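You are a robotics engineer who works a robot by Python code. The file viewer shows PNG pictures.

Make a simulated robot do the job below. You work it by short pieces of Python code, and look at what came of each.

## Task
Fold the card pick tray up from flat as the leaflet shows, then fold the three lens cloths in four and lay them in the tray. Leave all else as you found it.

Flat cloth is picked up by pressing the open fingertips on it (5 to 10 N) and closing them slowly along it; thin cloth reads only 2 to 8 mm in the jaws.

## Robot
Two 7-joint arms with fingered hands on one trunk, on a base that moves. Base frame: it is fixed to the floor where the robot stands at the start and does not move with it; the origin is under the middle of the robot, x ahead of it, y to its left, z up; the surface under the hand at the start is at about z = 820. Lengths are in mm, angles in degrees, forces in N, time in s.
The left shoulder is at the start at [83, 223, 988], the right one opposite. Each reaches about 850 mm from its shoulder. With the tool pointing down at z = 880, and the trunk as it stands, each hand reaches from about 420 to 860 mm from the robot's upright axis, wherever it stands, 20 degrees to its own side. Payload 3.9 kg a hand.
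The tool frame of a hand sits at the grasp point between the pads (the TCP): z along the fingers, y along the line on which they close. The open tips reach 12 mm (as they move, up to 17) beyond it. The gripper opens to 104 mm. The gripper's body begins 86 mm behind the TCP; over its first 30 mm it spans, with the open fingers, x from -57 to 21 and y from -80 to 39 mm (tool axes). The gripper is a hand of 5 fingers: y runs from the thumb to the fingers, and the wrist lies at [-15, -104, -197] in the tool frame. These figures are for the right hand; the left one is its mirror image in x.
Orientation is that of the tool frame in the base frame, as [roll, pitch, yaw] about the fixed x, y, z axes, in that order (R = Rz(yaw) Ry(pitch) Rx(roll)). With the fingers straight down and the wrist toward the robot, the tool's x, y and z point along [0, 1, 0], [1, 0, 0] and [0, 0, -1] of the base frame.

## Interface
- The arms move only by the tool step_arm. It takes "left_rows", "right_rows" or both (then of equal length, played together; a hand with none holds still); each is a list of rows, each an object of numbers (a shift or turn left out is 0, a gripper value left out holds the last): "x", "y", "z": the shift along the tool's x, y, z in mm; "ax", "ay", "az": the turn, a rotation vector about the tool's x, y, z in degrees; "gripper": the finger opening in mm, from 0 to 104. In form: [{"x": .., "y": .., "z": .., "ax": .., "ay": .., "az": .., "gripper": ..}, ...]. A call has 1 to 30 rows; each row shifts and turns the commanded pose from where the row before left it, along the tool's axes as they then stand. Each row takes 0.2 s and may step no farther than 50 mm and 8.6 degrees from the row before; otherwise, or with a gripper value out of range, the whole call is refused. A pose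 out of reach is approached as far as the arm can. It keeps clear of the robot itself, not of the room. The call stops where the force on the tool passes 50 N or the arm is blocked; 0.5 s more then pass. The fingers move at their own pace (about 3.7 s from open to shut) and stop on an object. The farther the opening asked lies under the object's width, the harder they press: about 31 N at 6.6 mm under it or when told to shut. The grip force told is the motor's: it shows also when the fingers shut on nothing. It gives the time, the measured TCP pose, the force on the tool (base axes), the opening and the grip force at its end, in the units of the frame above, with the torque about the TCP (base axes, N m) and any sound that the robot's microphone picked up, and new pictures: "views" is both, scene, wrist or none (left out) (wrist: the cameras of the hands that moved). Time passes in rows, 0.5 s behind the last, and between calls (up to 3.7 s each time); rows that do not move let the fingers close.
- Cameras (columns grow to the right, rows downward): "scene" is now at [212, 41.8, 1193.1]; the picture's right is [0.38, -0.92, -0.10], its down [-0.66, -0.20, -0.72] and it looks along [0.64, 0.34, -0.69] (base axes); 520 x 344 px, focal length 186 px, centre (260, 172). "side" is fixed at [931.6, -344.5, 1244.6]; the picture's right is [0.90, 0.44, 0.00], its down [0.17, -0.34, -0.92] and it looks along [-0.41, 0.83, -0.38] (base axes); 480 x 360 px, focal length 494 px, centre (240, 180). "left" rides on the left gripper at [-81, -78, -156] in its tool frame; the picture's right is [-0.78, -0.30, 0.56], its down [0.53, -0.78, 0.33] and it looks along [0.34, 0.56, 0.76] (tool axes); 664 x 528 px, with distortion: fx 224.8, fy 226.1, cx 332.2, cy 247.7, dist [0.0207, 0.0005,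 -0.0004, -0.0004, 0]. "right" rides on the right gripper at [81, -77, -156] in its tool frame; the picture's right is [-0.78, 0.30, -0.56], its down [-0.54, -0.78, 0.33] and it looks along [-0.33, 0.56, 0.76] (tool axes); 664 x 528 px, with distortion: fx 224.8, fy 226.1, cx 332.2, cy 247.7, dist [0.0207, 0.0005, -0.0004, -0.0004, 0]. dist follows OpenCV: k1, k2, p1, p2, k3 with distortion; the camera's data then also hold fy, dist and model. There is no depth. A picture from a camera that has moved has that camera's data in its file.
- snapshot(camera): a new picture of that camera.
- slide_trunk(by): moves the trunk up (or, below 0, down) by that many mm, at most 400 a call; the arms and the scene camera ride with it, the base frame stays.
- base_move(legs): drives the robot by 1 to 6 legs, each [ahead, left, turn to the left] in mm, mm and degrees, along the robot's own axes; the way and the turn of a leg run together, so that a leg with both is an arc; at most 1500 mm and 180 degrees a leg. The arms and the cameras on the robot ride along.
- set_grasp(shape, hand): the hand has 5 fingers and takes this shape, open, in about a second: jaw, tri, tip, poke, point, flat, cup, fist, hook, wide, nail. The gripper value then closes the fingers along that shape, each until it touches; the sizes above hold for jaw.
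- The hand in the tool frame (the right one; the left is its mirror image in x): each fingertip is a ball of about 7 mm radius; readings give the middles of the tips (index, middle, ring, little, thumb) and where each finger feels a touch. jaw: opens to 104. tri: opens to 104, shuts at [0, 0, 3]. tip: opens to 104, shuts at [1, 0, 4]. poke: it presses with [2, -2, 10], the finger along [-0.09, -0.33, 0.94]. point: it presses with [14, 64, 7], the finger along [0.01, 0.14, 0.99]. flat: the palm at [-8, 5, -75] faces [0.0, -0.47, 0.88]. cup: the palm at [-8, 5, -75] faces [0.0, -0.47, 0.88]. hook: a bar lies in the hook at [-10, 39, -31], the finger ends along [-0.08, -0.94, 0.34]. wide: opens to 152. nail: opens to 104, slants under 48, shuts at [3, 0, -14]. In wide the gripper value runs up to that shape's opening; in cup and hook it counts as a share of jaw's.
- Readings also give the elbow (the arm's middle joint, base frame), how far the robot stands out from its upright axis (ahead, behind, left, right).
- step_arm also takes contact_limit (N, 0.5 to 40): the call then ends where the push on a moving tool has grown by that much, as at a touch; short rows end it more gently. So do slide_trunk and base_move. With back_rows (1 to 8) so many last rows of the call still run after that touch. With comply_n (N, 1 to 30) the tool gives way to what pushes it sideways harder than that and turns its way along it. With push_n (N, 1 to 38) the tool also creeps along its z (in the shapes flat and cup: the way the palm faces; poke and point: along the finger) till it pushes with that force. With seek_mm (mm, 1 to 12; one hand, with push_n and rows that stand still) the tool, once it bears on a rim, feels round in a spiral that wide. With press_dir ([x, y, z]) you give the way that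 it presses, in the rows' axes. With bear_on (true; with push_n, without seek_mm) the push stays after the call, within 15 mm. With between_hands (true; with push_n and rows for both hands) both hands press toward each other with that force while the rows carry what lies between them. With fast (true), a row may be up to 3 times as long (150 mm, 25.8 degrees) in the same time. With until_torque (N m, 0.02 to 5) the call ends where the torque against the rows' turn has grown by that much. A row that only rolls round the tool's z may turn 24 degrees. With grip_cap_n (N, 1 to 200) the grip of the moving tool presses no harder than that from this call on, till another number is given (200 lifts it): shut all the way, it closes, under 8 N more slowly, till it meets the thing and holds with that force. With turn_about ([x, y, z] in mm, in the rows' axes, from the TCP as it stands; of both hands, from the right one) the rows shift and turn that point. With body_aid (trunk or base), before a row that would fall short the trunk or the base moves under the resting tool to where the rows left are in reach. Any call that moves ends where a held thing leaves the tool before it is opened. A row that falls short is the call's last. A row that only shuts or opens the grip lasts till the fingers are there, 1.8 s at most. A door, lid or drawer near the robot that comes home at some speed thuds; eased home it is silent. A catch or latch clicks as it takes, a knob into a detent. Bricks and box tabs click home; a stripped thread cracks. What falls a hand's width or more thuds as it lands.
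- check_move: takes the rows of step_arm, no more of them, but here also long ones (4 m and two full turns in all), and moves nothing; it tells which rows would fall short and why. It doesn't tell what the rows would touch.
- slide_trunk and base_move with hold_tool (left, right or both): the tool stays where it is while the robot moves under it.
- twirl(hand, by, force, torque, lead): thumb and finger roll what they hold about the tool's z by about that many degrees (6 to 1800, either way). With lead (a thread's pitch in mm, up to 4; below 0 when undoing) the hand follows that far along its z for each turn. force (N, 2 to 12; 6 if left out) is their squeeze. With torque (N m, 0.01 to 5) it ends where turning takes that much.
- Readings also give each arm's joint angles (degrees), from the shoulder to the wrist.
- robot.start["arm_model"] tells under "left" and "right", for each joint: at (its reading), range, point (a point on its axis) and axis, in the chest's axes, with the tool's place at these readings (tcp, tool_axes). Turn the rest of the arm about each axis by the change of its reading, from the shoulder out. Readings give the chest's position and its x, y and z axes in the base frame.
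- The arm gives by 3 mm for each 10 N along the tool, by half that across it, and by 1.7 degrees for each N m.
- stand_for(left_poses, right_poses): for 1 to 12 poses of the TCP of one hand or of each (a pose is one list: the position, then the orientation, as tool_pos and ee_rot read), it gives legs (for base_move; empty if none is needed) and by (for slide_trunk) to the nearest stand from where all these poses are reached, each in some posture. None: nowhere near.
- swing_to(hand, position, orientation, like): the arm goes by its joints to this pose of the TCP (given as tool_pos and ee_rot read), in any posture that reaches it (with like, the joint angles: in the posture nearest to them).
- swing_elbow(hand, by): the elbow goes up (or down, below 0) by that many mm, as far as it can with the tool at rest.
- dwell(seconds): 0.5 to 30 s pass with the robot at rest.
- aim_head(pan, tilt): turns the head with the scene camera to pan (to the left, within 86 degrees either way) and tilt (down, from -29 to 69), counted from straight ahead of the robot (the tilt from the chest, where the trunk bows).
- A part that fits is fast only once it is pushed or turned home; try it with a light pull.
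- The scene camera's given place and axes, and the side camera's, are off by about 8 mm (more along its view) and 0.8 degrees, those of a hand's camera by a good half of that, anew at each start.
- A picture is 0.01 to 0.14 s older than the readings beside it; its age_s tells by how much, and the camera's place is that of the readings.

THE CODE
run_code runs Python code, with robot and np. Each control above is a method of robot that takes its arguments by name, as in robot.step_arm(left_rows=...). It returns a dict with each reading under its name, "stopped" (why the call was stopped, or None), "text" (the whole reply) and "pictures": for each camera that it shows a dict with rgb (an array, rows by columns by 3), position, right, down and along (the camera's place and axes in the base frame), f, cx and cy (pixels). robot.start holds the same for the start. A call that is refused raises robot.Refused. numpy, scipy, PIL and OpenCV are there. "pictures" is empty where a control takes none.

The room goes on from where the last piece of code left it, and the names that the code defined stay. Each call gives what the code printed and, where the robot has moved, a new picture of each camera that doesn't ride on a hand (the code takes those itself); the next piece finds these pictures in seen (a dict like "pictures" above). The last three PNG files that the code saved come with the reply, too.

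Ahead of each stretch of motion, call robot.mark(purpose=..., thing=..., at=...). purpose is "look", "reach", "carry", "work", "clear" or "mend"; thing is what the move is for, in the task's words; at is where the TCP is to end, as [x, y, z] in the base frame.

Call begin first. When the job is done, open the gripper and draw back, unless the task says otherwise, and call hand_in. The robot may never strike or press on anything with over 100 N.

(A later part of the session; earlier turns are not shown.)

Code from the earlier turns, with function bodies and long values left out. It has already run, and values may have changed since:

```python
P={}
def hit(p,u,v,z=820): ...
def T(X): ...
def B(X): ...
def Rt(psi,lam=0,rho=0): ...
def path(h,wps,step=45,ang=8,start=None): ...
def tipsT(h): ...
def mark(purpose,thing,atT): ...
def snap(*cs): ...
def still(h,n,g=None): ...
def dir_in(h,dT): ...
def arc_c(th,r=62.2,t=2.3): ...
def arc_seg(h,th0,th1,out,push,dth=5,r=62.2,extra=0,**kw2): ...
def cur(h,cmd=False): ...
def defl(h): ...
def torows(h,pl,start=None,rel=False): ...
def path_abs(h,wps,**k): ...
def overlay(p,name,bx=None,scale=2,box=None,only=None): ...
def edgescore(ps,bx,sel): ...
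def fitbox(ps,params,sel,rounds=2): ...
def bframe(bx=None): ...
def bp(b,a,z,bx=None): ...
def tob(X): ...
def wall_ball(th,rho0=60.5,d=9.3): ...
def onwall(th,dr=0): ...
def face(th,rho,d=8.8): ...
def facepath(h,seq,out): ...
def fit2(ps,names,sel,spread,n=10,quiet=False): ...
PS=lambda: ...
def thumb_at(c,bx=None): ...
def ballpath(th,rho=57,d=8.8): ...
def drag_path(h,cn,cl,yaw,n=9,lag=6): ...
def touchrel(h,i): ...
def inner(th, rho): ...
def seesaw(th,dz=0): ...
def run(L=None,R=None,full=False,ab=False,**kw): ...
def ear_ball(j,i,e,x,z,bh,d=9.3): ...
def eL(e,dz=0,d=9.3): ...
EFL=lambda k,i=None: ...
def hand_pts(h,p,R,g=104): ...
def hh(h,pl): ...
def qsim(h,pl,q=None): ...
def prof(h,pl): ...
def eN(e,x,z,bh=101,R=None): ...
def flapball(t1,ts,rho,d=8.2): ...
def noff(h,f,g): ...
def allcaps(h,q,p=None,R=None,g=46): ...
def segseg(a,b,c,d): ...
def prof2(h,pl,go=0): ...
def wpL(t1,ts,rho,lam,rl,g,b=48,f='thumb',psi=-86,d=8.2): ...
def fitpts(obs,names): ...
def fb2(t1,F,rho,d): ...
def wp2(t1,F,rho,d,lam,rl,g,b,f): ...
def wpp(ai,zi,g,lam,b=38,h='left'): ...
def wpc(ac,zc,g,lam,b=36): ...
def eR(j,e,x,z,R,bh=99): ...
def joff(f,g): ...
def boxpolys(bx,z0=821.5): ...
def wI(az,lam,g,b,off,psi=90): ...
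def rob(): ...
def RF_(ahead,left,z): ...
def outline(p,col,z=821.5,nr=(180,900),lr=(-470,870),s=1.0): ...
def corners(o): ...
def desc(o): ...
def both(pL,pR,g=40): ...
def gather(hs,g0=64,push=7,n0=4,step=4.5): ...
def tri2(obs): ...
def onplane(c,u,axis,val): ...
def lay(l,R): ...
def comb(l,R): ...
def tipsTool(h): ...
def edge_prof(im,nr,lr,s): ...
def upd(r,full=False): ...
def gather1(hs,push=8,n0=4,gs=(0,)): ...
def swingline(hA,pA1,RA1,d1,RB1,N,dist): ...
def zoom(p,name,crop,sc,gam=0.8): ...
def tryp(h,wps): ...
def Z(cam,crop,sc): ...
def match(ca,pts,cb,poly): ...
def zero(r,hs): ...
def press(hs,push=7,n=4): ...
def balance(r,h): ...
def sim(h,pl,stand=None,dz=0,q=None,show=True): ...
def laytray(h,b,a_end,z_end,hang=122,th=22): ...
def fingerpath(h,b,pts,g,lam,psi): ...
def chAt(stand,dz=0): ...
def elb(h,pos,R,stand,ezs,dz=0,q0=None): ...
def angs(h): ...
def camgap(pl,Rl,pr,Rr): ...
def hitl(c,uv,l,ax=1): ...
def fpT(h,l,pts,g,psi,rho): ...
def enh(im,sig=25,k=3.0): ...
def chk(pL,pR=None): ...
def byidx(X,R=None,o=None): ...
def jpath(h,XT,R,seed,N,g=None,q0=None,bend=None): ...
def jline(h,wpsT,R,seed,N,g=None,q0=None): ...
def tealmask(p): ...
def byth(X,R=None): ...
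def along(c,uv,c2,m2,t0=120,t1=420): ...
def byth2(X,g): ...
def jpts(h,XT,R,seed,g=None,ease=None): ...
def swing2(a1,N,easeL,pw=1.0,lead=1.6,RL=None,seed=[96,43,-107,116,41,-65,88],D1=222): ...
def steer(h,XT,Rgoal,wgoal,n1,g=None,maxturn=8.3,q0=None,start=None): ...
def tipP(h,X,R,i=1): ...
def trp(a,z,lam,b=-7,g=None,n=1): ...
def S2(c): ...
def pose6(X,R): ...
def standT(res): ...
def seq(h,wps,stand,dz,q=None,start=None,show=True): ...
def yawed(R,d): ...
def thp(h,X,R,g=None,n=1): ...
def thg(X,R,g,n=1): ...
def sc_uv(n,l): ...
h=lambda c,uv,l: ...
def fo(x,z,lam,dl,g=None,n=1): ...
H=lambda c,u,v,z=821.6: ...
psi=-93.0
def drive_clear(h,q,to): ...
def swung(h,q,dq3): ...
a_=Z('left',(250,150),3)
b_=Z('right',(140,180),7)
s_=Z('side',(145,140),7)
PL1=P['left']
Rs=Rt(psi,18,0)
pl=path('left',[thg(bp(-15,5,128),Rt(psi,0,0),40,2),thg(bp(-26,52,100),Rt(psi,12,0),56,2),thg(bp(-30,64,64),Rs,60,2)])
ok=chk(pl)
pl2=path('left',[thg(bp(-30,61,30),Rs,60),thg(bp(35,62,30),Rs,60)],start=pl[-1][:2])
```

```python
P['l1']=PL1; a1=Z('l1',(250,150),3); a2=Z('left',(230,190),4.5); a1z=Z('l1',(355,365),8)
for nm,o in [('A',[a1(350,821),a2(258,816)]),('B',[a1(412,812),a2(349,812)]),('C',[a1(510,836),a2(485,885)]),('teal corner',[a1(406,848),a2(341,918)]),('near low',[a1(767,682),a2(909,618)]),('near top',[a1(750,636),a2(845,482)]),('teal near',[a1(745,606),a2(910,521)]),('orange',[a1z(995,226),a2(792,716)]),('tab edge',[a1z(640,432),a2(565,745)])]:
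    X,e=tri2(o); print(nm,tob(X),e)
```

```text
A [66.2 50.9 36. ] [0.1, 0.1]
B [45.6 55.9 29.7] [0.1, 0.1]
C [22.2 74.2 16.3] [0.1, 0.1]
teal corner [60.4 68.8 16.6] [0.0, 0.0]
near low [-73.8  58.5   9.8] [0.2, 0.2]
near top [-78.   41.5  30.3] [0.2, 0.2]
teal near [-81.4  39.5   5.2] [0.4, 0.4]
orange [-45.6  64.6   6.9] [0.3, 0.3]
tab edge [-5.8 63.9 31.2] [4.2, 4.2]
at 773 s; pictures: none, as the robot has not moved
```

```python
pl=path('left',[thg(bp(-30,63,44),Rs,60),thg(bp(-28,61.5,31),Rs,60),thg(bp(-21,61,29),Rs,60),thg(bp(-12,61,29),Rs,60),thg(bp(-3,61,29),Rs,60),thg(bp(6,61.5,29),Rs,60),thg(bp(13,62,29),Rs,60)])
prof('left',pl); ok=chk(pl)
if ok:
    mark('mend','yellow lens cloth',T(pl[-1][0]))
    r=run(L=pl,contact_limit=4)
    snap('right','left','side','scene')
    zoom(P['left'],'/tmp/left.png',(230,190,530,440),4.5,0.9)
    zoom(P['right'],'/tmp/right.png',(140,160,310,320),7,1.1)
    zoom(P['scene'],'/tmp/s.png',(205,75,290,125),14,1.0)
    print([tob(x) for x in tipsT('left')])
```

```text
81c 84f 84f 82f 80f 77f 74f [74, 24, -92, 51, 143, -60, -91]
ok
t 776.5 stopped: None {'stops so far': '2, the hardest at 83 N'}
  left TCP [641.6 291.3 865.3] F [1.  0.8 0.1] w 59.0 gf 0.2 idx [  6.7 -10.8  50.9] thumb [13.4 61.1 28.7] touch [] q [72, 24, -89, 51, 139, -60, -90] clr (73, 'fore')
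[array([  6.7, -10.8,  50.9]), array([ 23.9, -10.5,  51.5]), array([40.7, -9. , 54.5]), array([55.3, -8.3, 67.4]), array([13.4, 61.1, 28.7])]
at 777 s; pictures: scene, side, left.png, right.png, s.png
```

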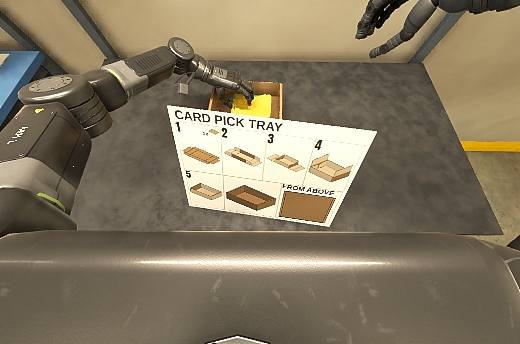

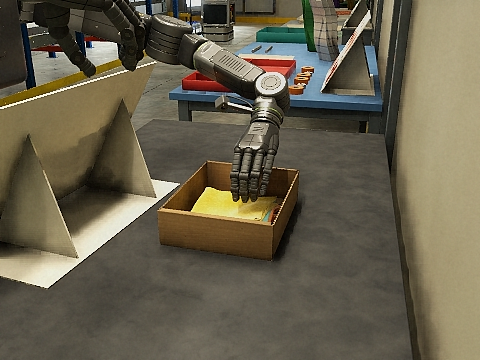

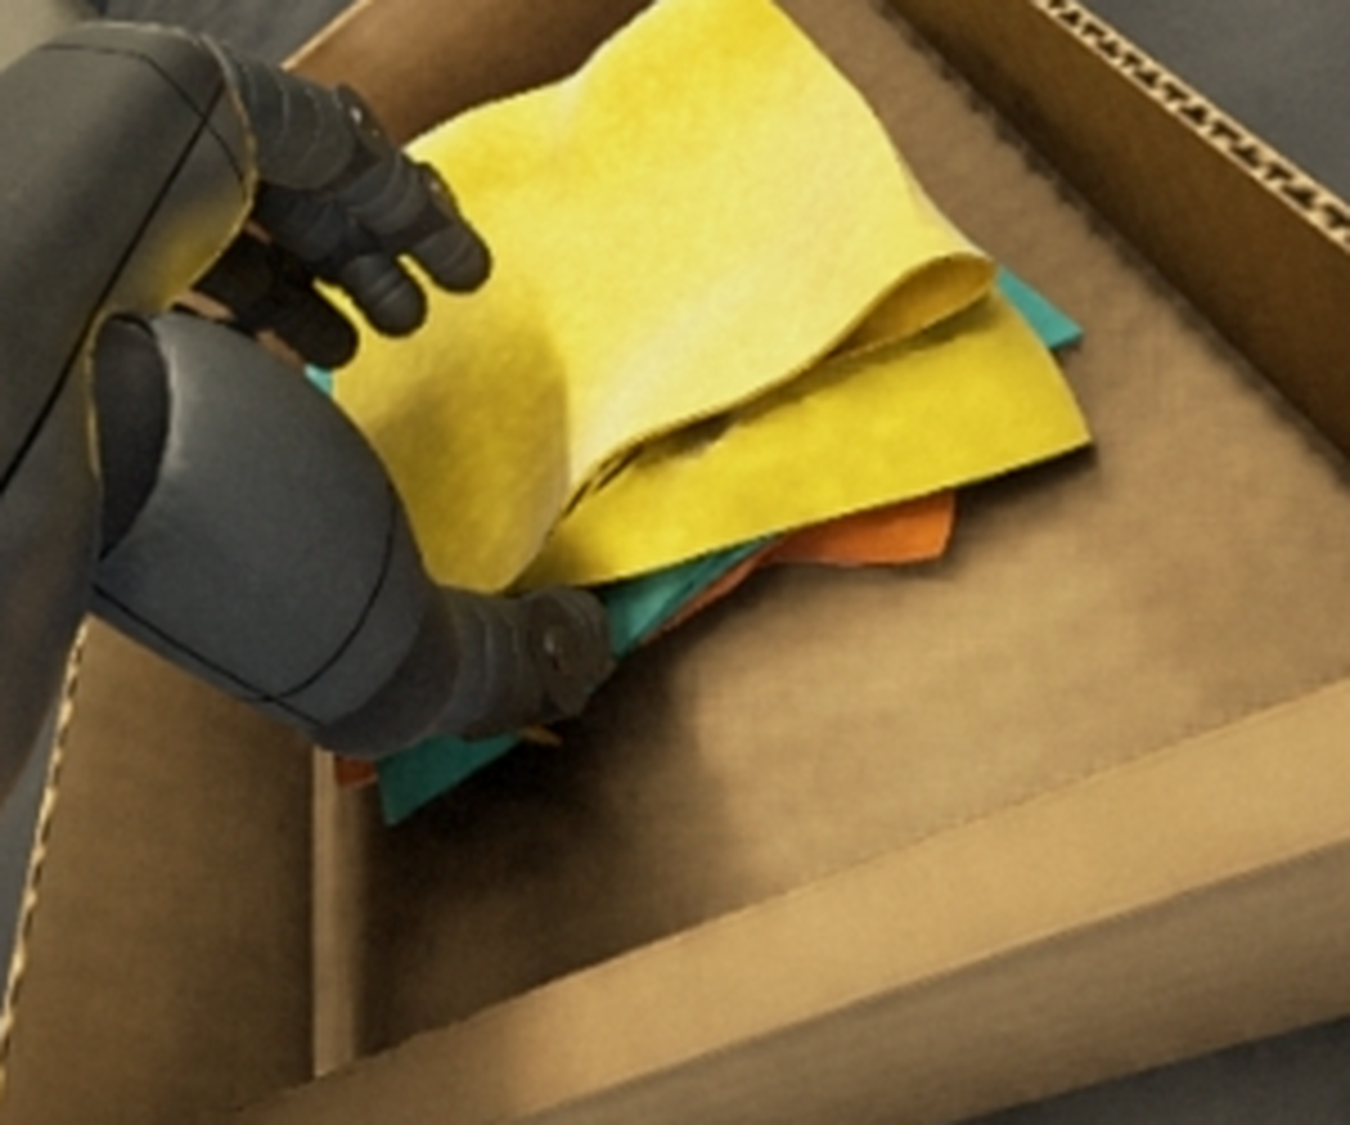

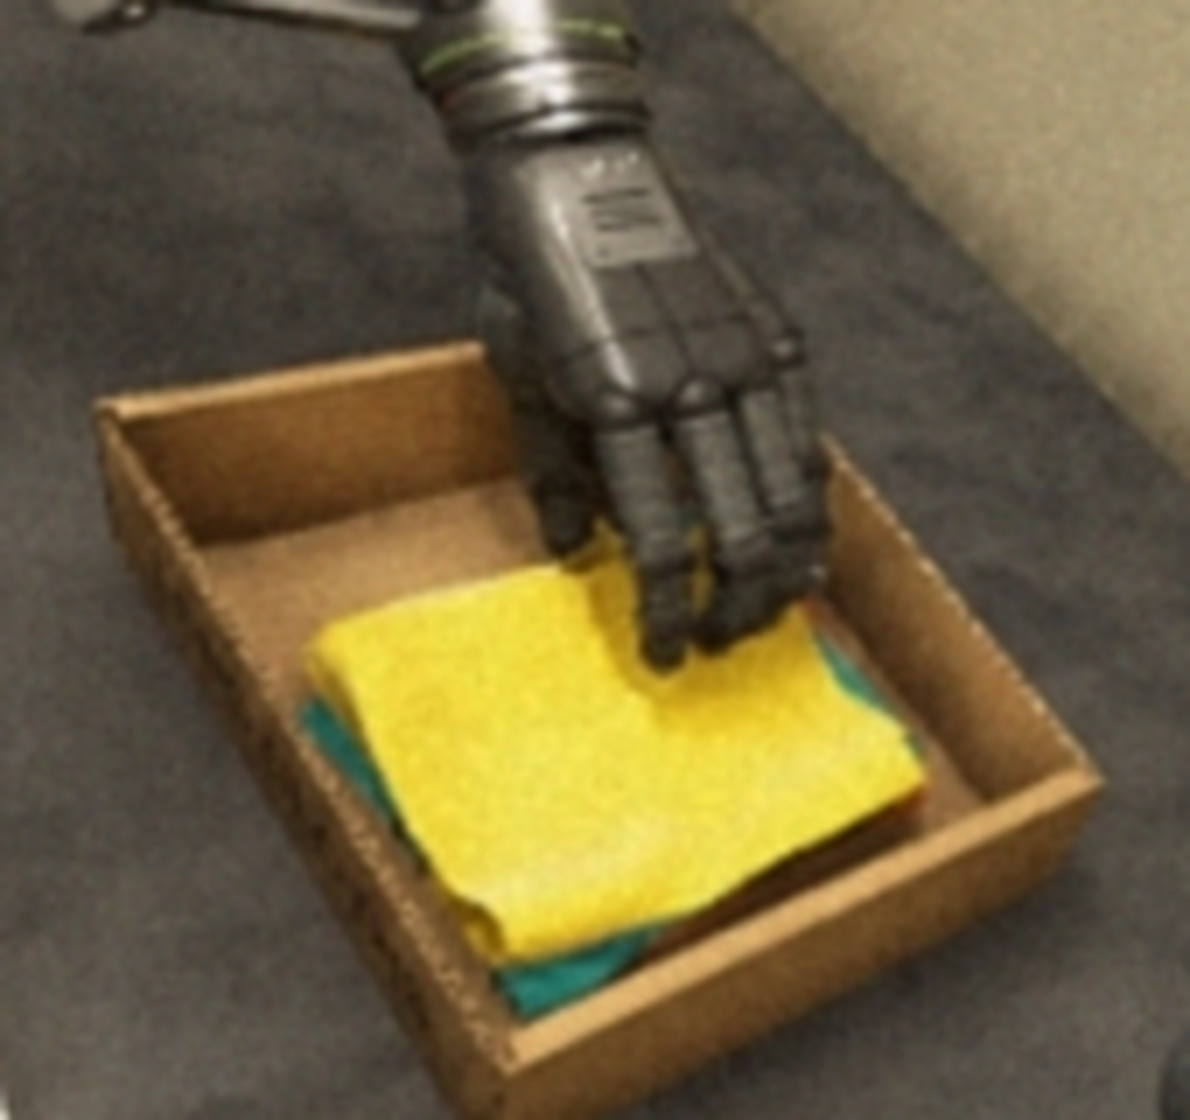

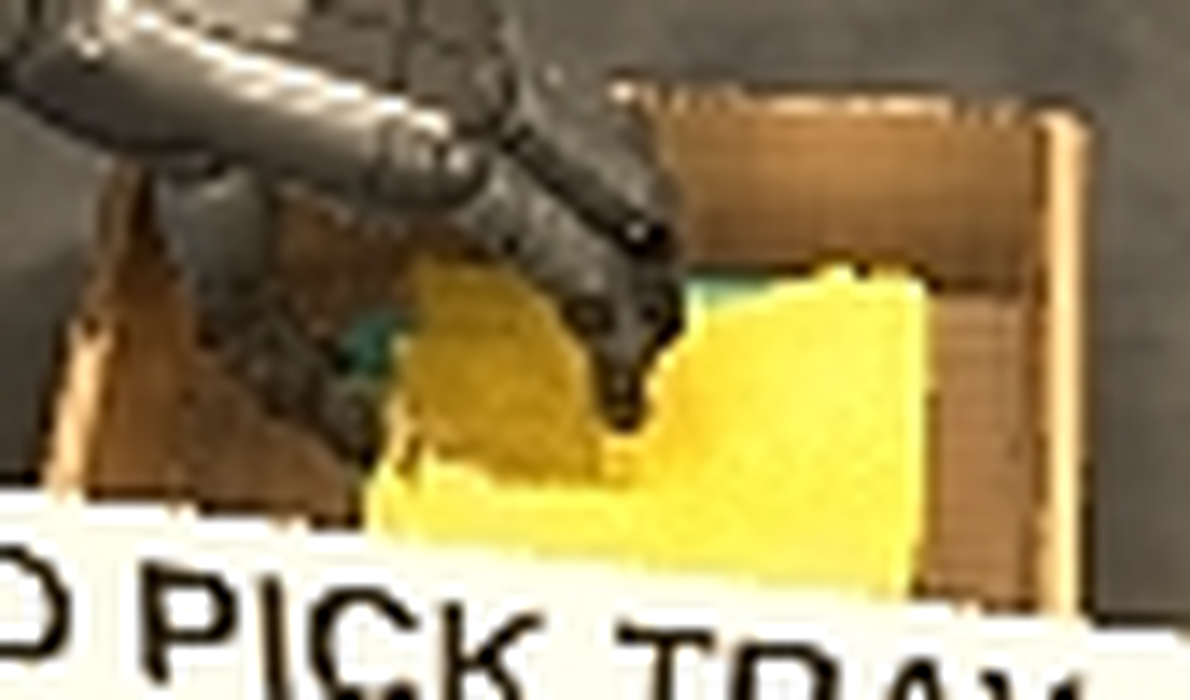

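```python
pl=path('left',[thg(bp(22,62,28.5),Rs,60),thg(bp(31,63,28),Rs,60),thg(bp(40,64,28),Rs,60),thg(bp(47,65,28.5),Rs,60)])
prof('left',pl); ok=chk(pl)
if ok:
    mark('mend','yellow lens cloth',T(pl[-1][0]))
    r=run(L=pl,contact_limit=4)
    snap('right','left','side','scene')
    zoom(P['left'],'/tmp/left.png',(230,190,530,440),4.5,0.7)
    zoom(P['right'],'/tmp/right.png',(140,160,310,320),7,0.9)
    zoom(P['scene'],'/tmp/s.png',(205,75,290,125),14,1.0)
    print([tob(x) for x in tipsT('left')])
```

```text
67f 60f 49f 37u [73, 14, -88, 30, 141, -70, -97]
ok
t 778.4 stopped: None {'stops so far': '2, the hardest at 83 N'}
  left TCP [676.6 294.7 865. ] F [1.1 0.7 0. ] w 59.0 gf 0.0 idx [41.4 -5.4 51. ] thumb [48.2 66.2 28.1] touch [] q [73, 14, -86, 30, 140, -71, -97] clr (38, 'upper')
[array([41.4, -5.4, 51. ]), array([58.7, -5.2, 51.5]), array([75.5, -3.7, 54.5]), array([90.1, -2.9, 67.4]), array([48.2, 66.2, 28.1])]
at 778 s; pictures: scene, side, left.png, right.png, s.png
```

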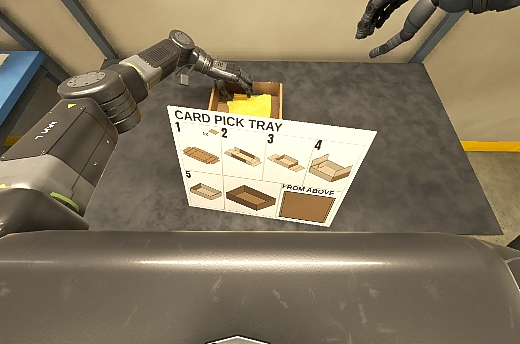

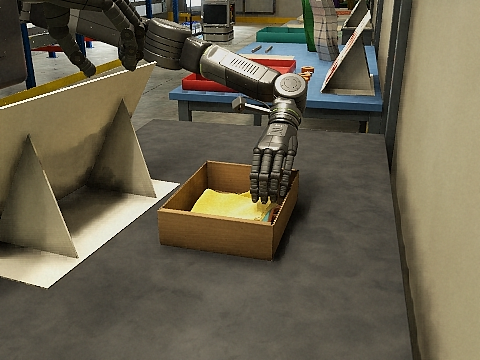

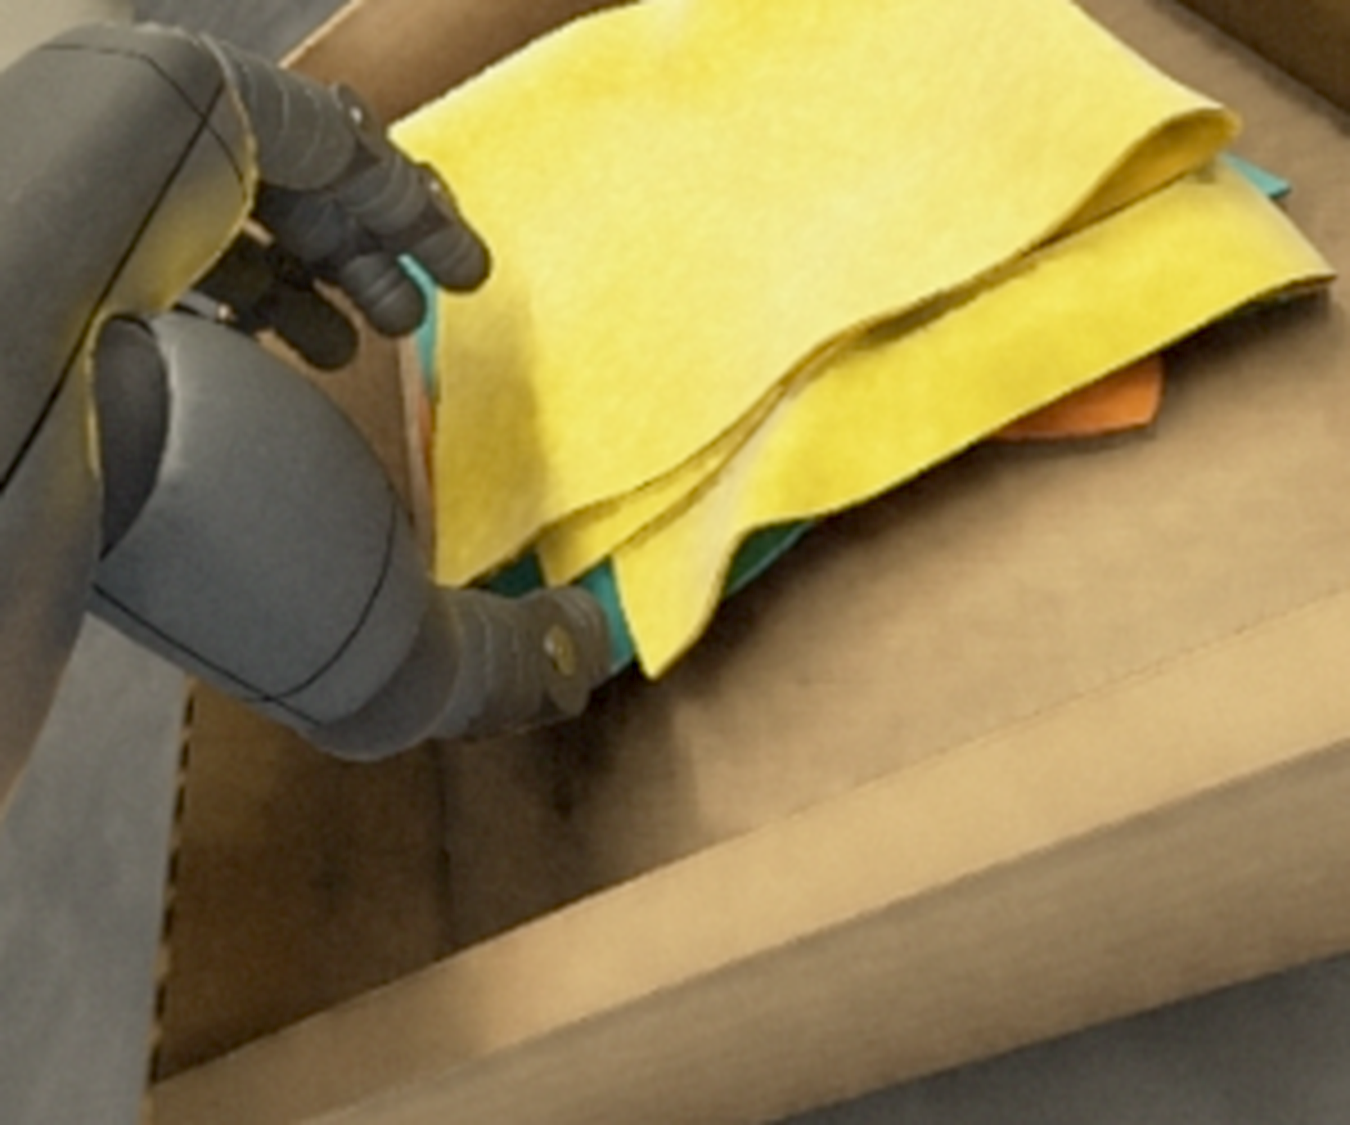

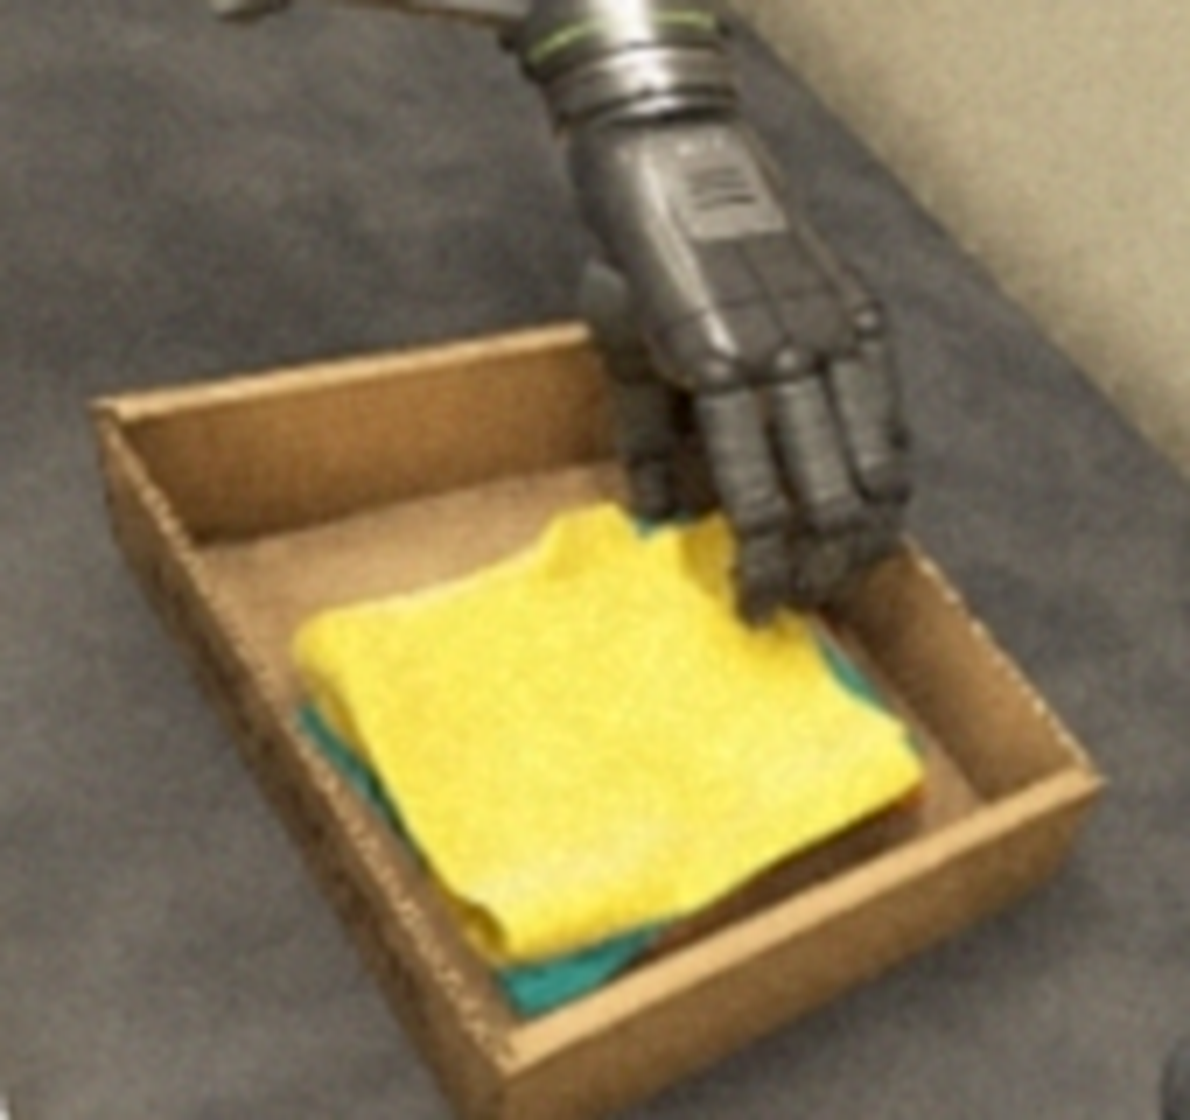

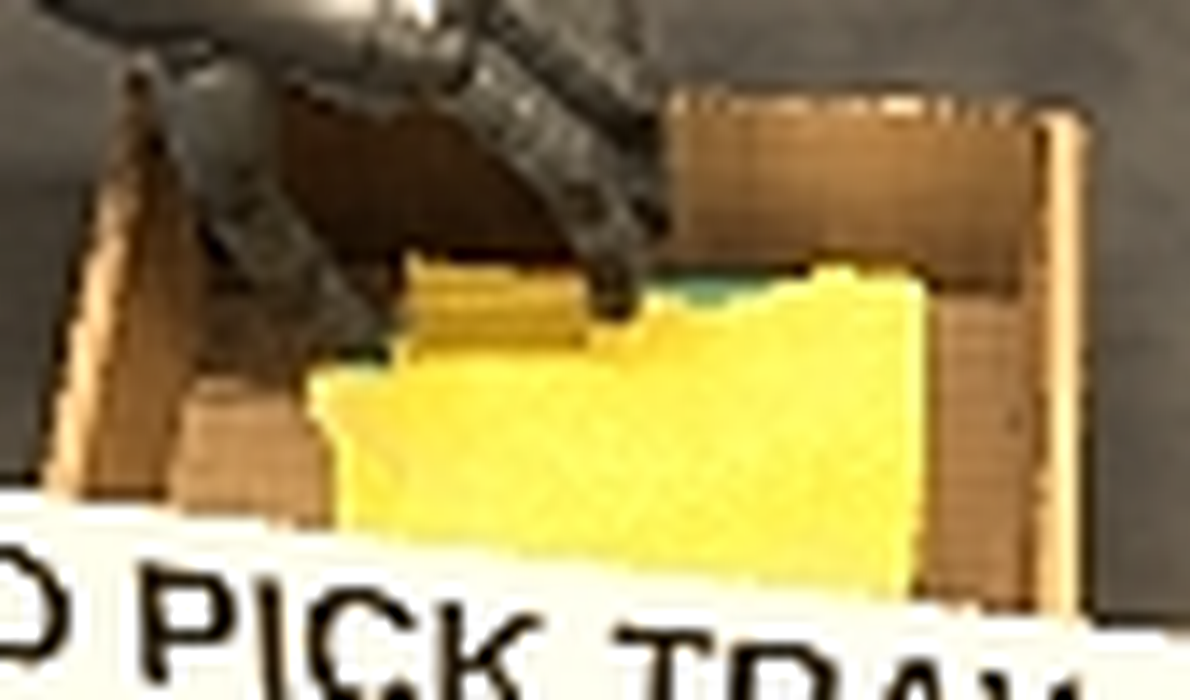

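```python
a2=Z('left',(230,190),4.5); b_=Z('right',(140,160),7); c_=Z('scene',(205,75),14)
for nm,o in [('C',[a2(652,680),b_(610,502),c_(308,378)]),('C2',[a2(652,680),b_(610,502)]),('wave',[a2(738,535),b_(552,522)]),('near low',[a2(1333,277),b_(296,655)]),('A',[a2(440,590),c_(410,256)]),('B',[a2(552,587),c_(392,335)])]:
    X,e=tri2(o); print(nm,tob(X),e)
zoom(P['side'],'/tmp/side.png',(200,170,300,240),12,0.9)
```

```text
C [34.1 78.4 22.8] [2.9, 2.9, 5.0]
C2 [35.  75.1 23. ] [0.2, 0.2]
wave [10.3 65.8 31.5] [0.8, 0.8]
near low [-73.4  57.3   8.8] [1.0, 1.0]
A [58.9 55.8 41.7] [0.7, 0.7]
B [42.  59.6 31.9] [1.8, 1.8]
at 778 s; pictures: side.png
```

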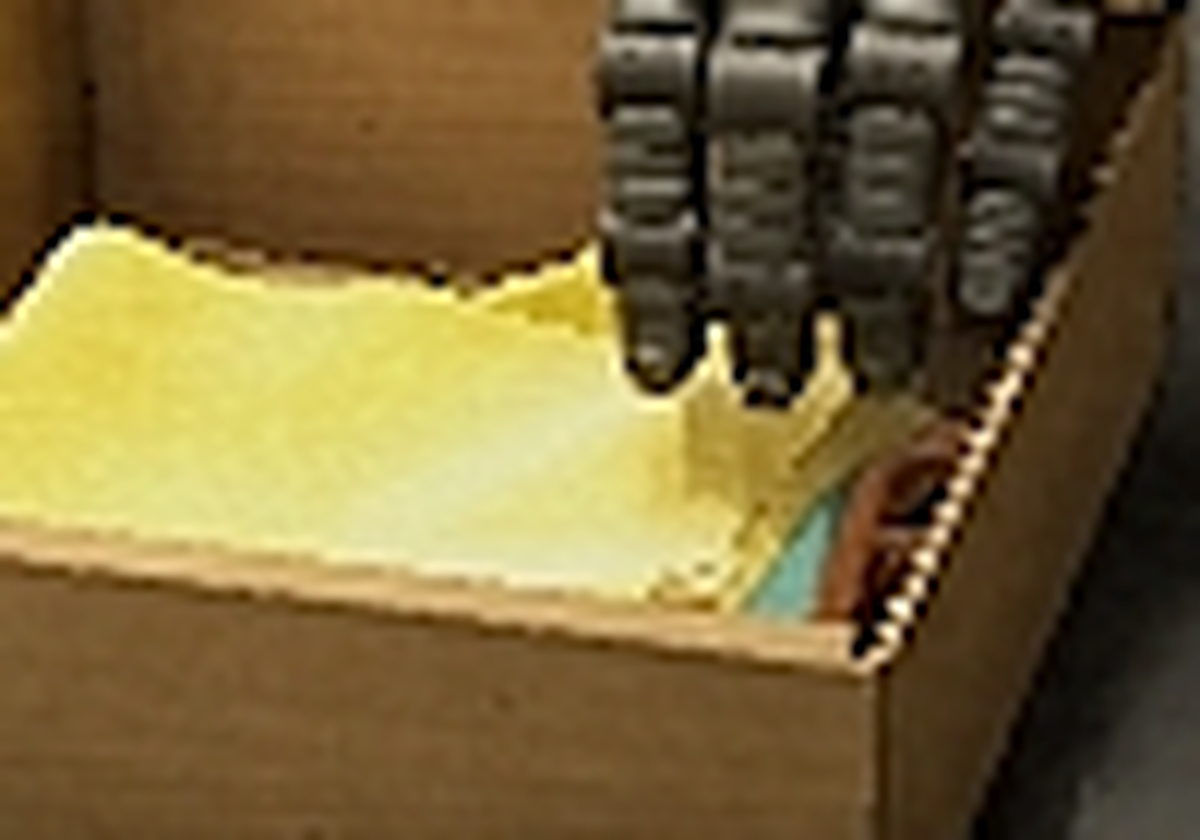

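```python
PL2=P['left']
pl=path('left',[thg(bp(48,72,40),Rs,60),thg(bp(30,76,56),Rs,60),thg(bp(2,74,58),Rs,60)])
prof('left',pl); ok=chk(pl)
if ok:
    mark('mend','yellow lens cloth',T(pl[-1][0]))
    r=run(L=pl)
    snap('right','left','side','scene')
    zoom(P['left'],'/tmp/left.png',(260,240,480,440),6,0.65)
    ims=[robot.snapshot(camera='side')['pictures']['side']['rgb'].astype(float) for _ in range(6)]
    Pm=dict(P['side']); Pm['rgb']=np.mean(ims,0).astype(np.uint8); zoom(Pm,'/tmp/side.png',(235,180,300,235),18,0.8)
    zoom(P['scene'],'/tmp/s.png',(205,75,290,125),14,1.0)
```

```text
47u 78f 90f [74, 29, -88, 59, 138, -60, -86]
ok
t 779.4 stopped: None {'stops so far': '2, the hardest at 83 N'}
  left TCP [630.6 305.4 893.9] F [1.7 0.3 0.6] w 59.0 gf 0.0 idx [-4.9  2.6 79.4] thumb [ 1.7 74.6 57.4] touch [] q [74, 30, -87, 60, 136, -60, -84] clr (90, 'fore')
at 779 s; pictures: scene, side, left.png, side.png, s.png
```

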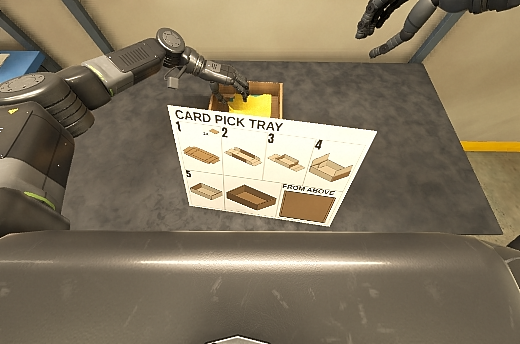

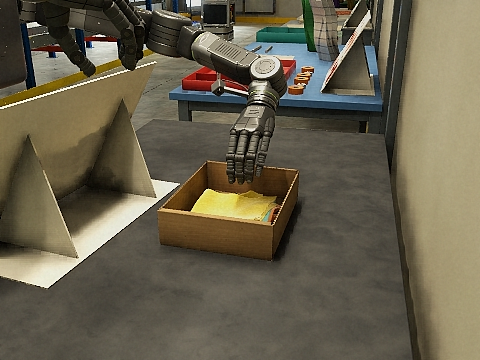

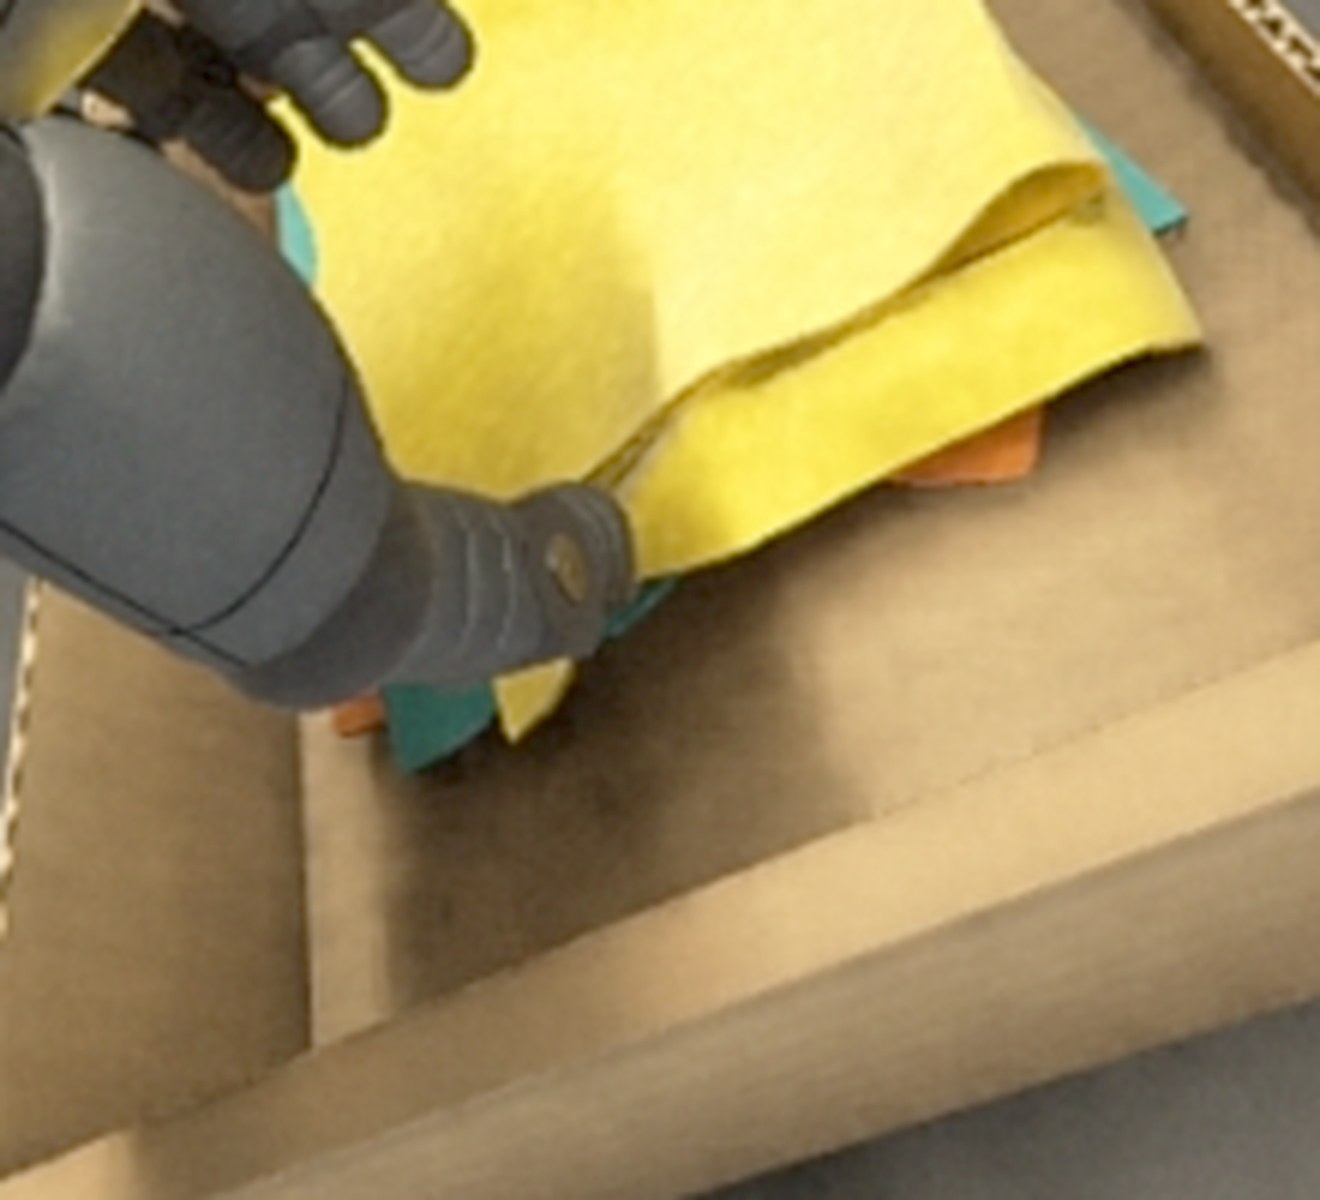

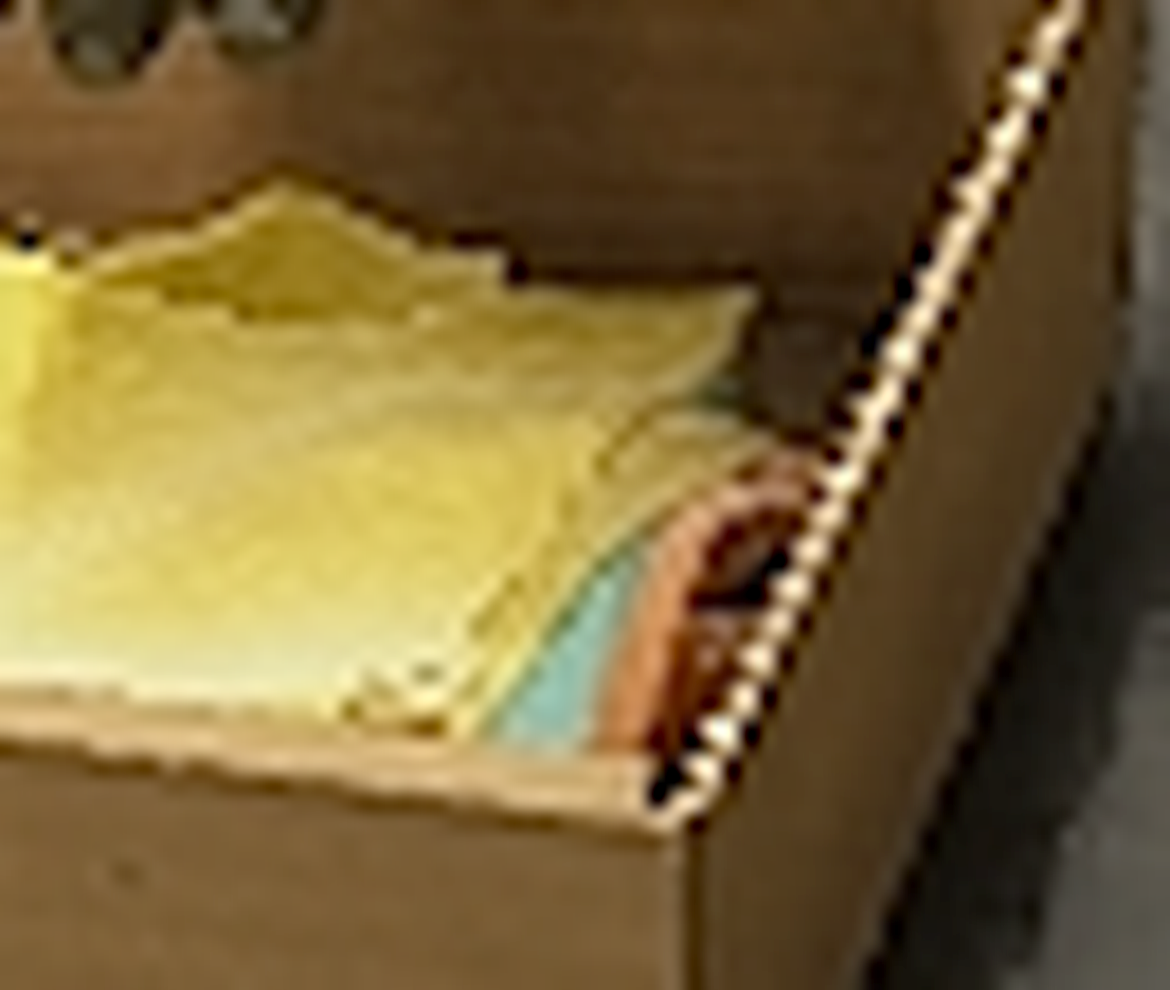

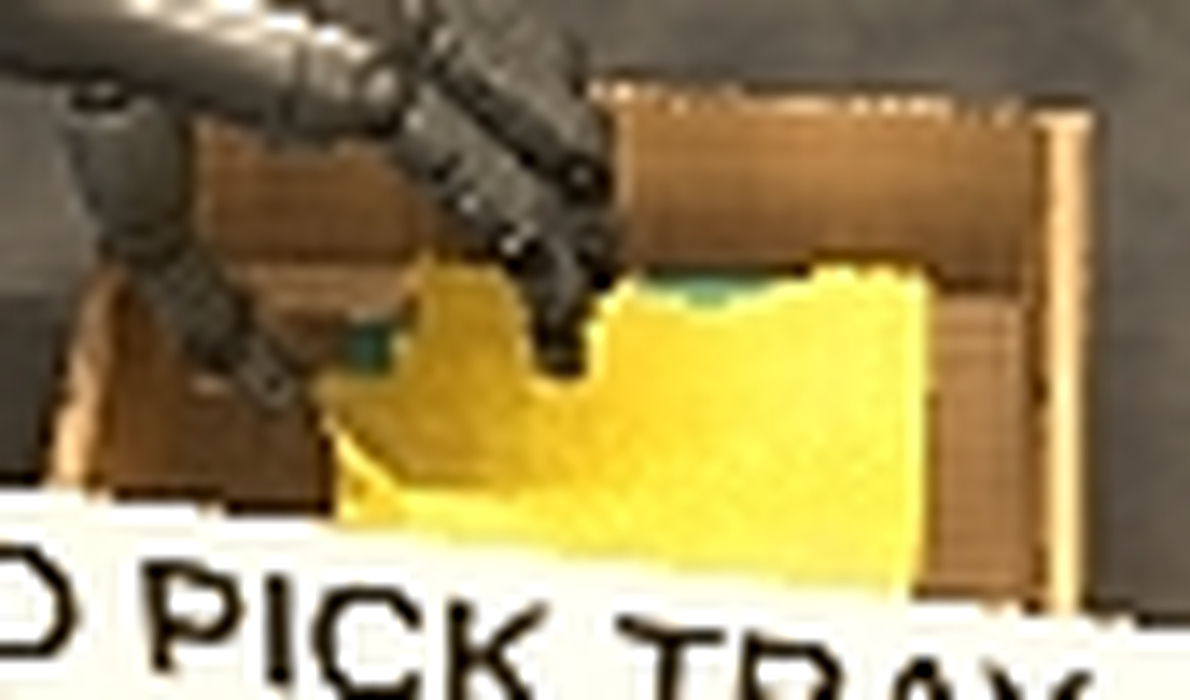

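```python
s_=Z('side',(235,180),18); a2=Z('left',(260,240),6); P['l2']=PL2; a3=Z('l2',(230,190),4.5)
for z in (18,22,26,30): print(z,[tob(T(hit(P['side'],*s_(*q)[1],821.5+z))) for q in [(778,440),(700,412),(480,740)]])
print('A',tob(T(hit(P['side'],*s_(757,288)[1],821.5+36))))
for nm,o in [('C',[a2(514,744),s_(505,255)]),('C',[a2(514,744),a3(652,680)]),('wave',[a3(738,535),s_(285,180)]),('teal',[a2(408,773),a1(406,848)]),('near top',[a2(1108,178),a3(1242,120)]),('near low',[a2(1205,347),a3(1333,277)])]:
    X,e=tri2(o); print(nm,tob(X),e)
```

```text
18 [array([72.7, 47. , 18. ]), array([63.3, 51.5, 18. ]), array([ 58.8, -29.5,  18. ])]
22 [array([74.4, 38.6, 22. ]), array([65. , 43.2, 22. ]), array([ 60.6, -37.1,  22. ])]
26 [array([76. , 30.3, 26. ]), array([66.8, 34.8, 26. ]), array([ 62.4, -44.6,  26. ])]
30 [array([77.7, 22. , 30. ]), array([68.5, 26.4, 30. ]), array([ 64.1, -52.2,  30. ])]
A [70.2 45.7 36. ]
C [35.4 75.1 22.6] [0.6, 0.6]
C [35.7 74.4 21.3] [0.0, 0.0]
wave [11.9 66.4 32.4] [1.2, 1.2]
teal [60.1 68.7 16.1] [0.5, 0.5]
near top [-75.7  44.8  30.8] [0.3, 0.3]
near low [-73.5  60.3  12. ] [0.7, 0.7]
at 779 s; pictures: none, as the robot has not moved
```

```python
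pl=path('left',[thg(bp(18,68,42),Rs,60),thg(bp(24,63.5,30),Rs,60),thg(bp(24,63,21.5),Rs,60),thg(bp(30,63,21.5),Rs,60),thg(bp(37,63,21.5),Rs,60)])
prof('left',pl); ok=chk(pl)
if ok:
    mark('mend','yellow lens cloth',T(pl[-1][0]))
    r=run(L=pl,contact_limit=4); print([tob(x) for x in tipsT('left')])
    snap('right','left','side','scene')
    zoom(P['left'],'/tmp/left.png',(230,190,530,440),4.5,0.7)
    zoom(P['right'],'/tmp/right.png',(140,160,310,320),7,0.9)
    zoom(P['scene'],'/tmp/s.png',(205,75,290,125),14,1.0)
```

```text
76f 66f 64f 58f 49f [71, 17, -85, 36, 138, -68, -95]
ok
t 782.3 stopped: None {'stops so far': '2, the hardest at 83 N'}
  left TCP [666.6 291.7 856.5] F [1.4 0.8 0.4] w 59.0 gf 0.0 idx [31.7 -9.1 42.4] thumb [38.4 62.7 19.7] touch [] q [71, 16, -83, 35, 136, -68, -94] clr (47, 'fore')
[array([31.7, -9.1, 42.4]), array([48.9, -8.8, 42.9]), array([65.8, -7.3, 45.9]), array([80.4, -6.5, 58.7]), array([38.4, 62.7, 19.7])]
at 782 s; pictures: scene, side, left.png, right.png, s.png
```

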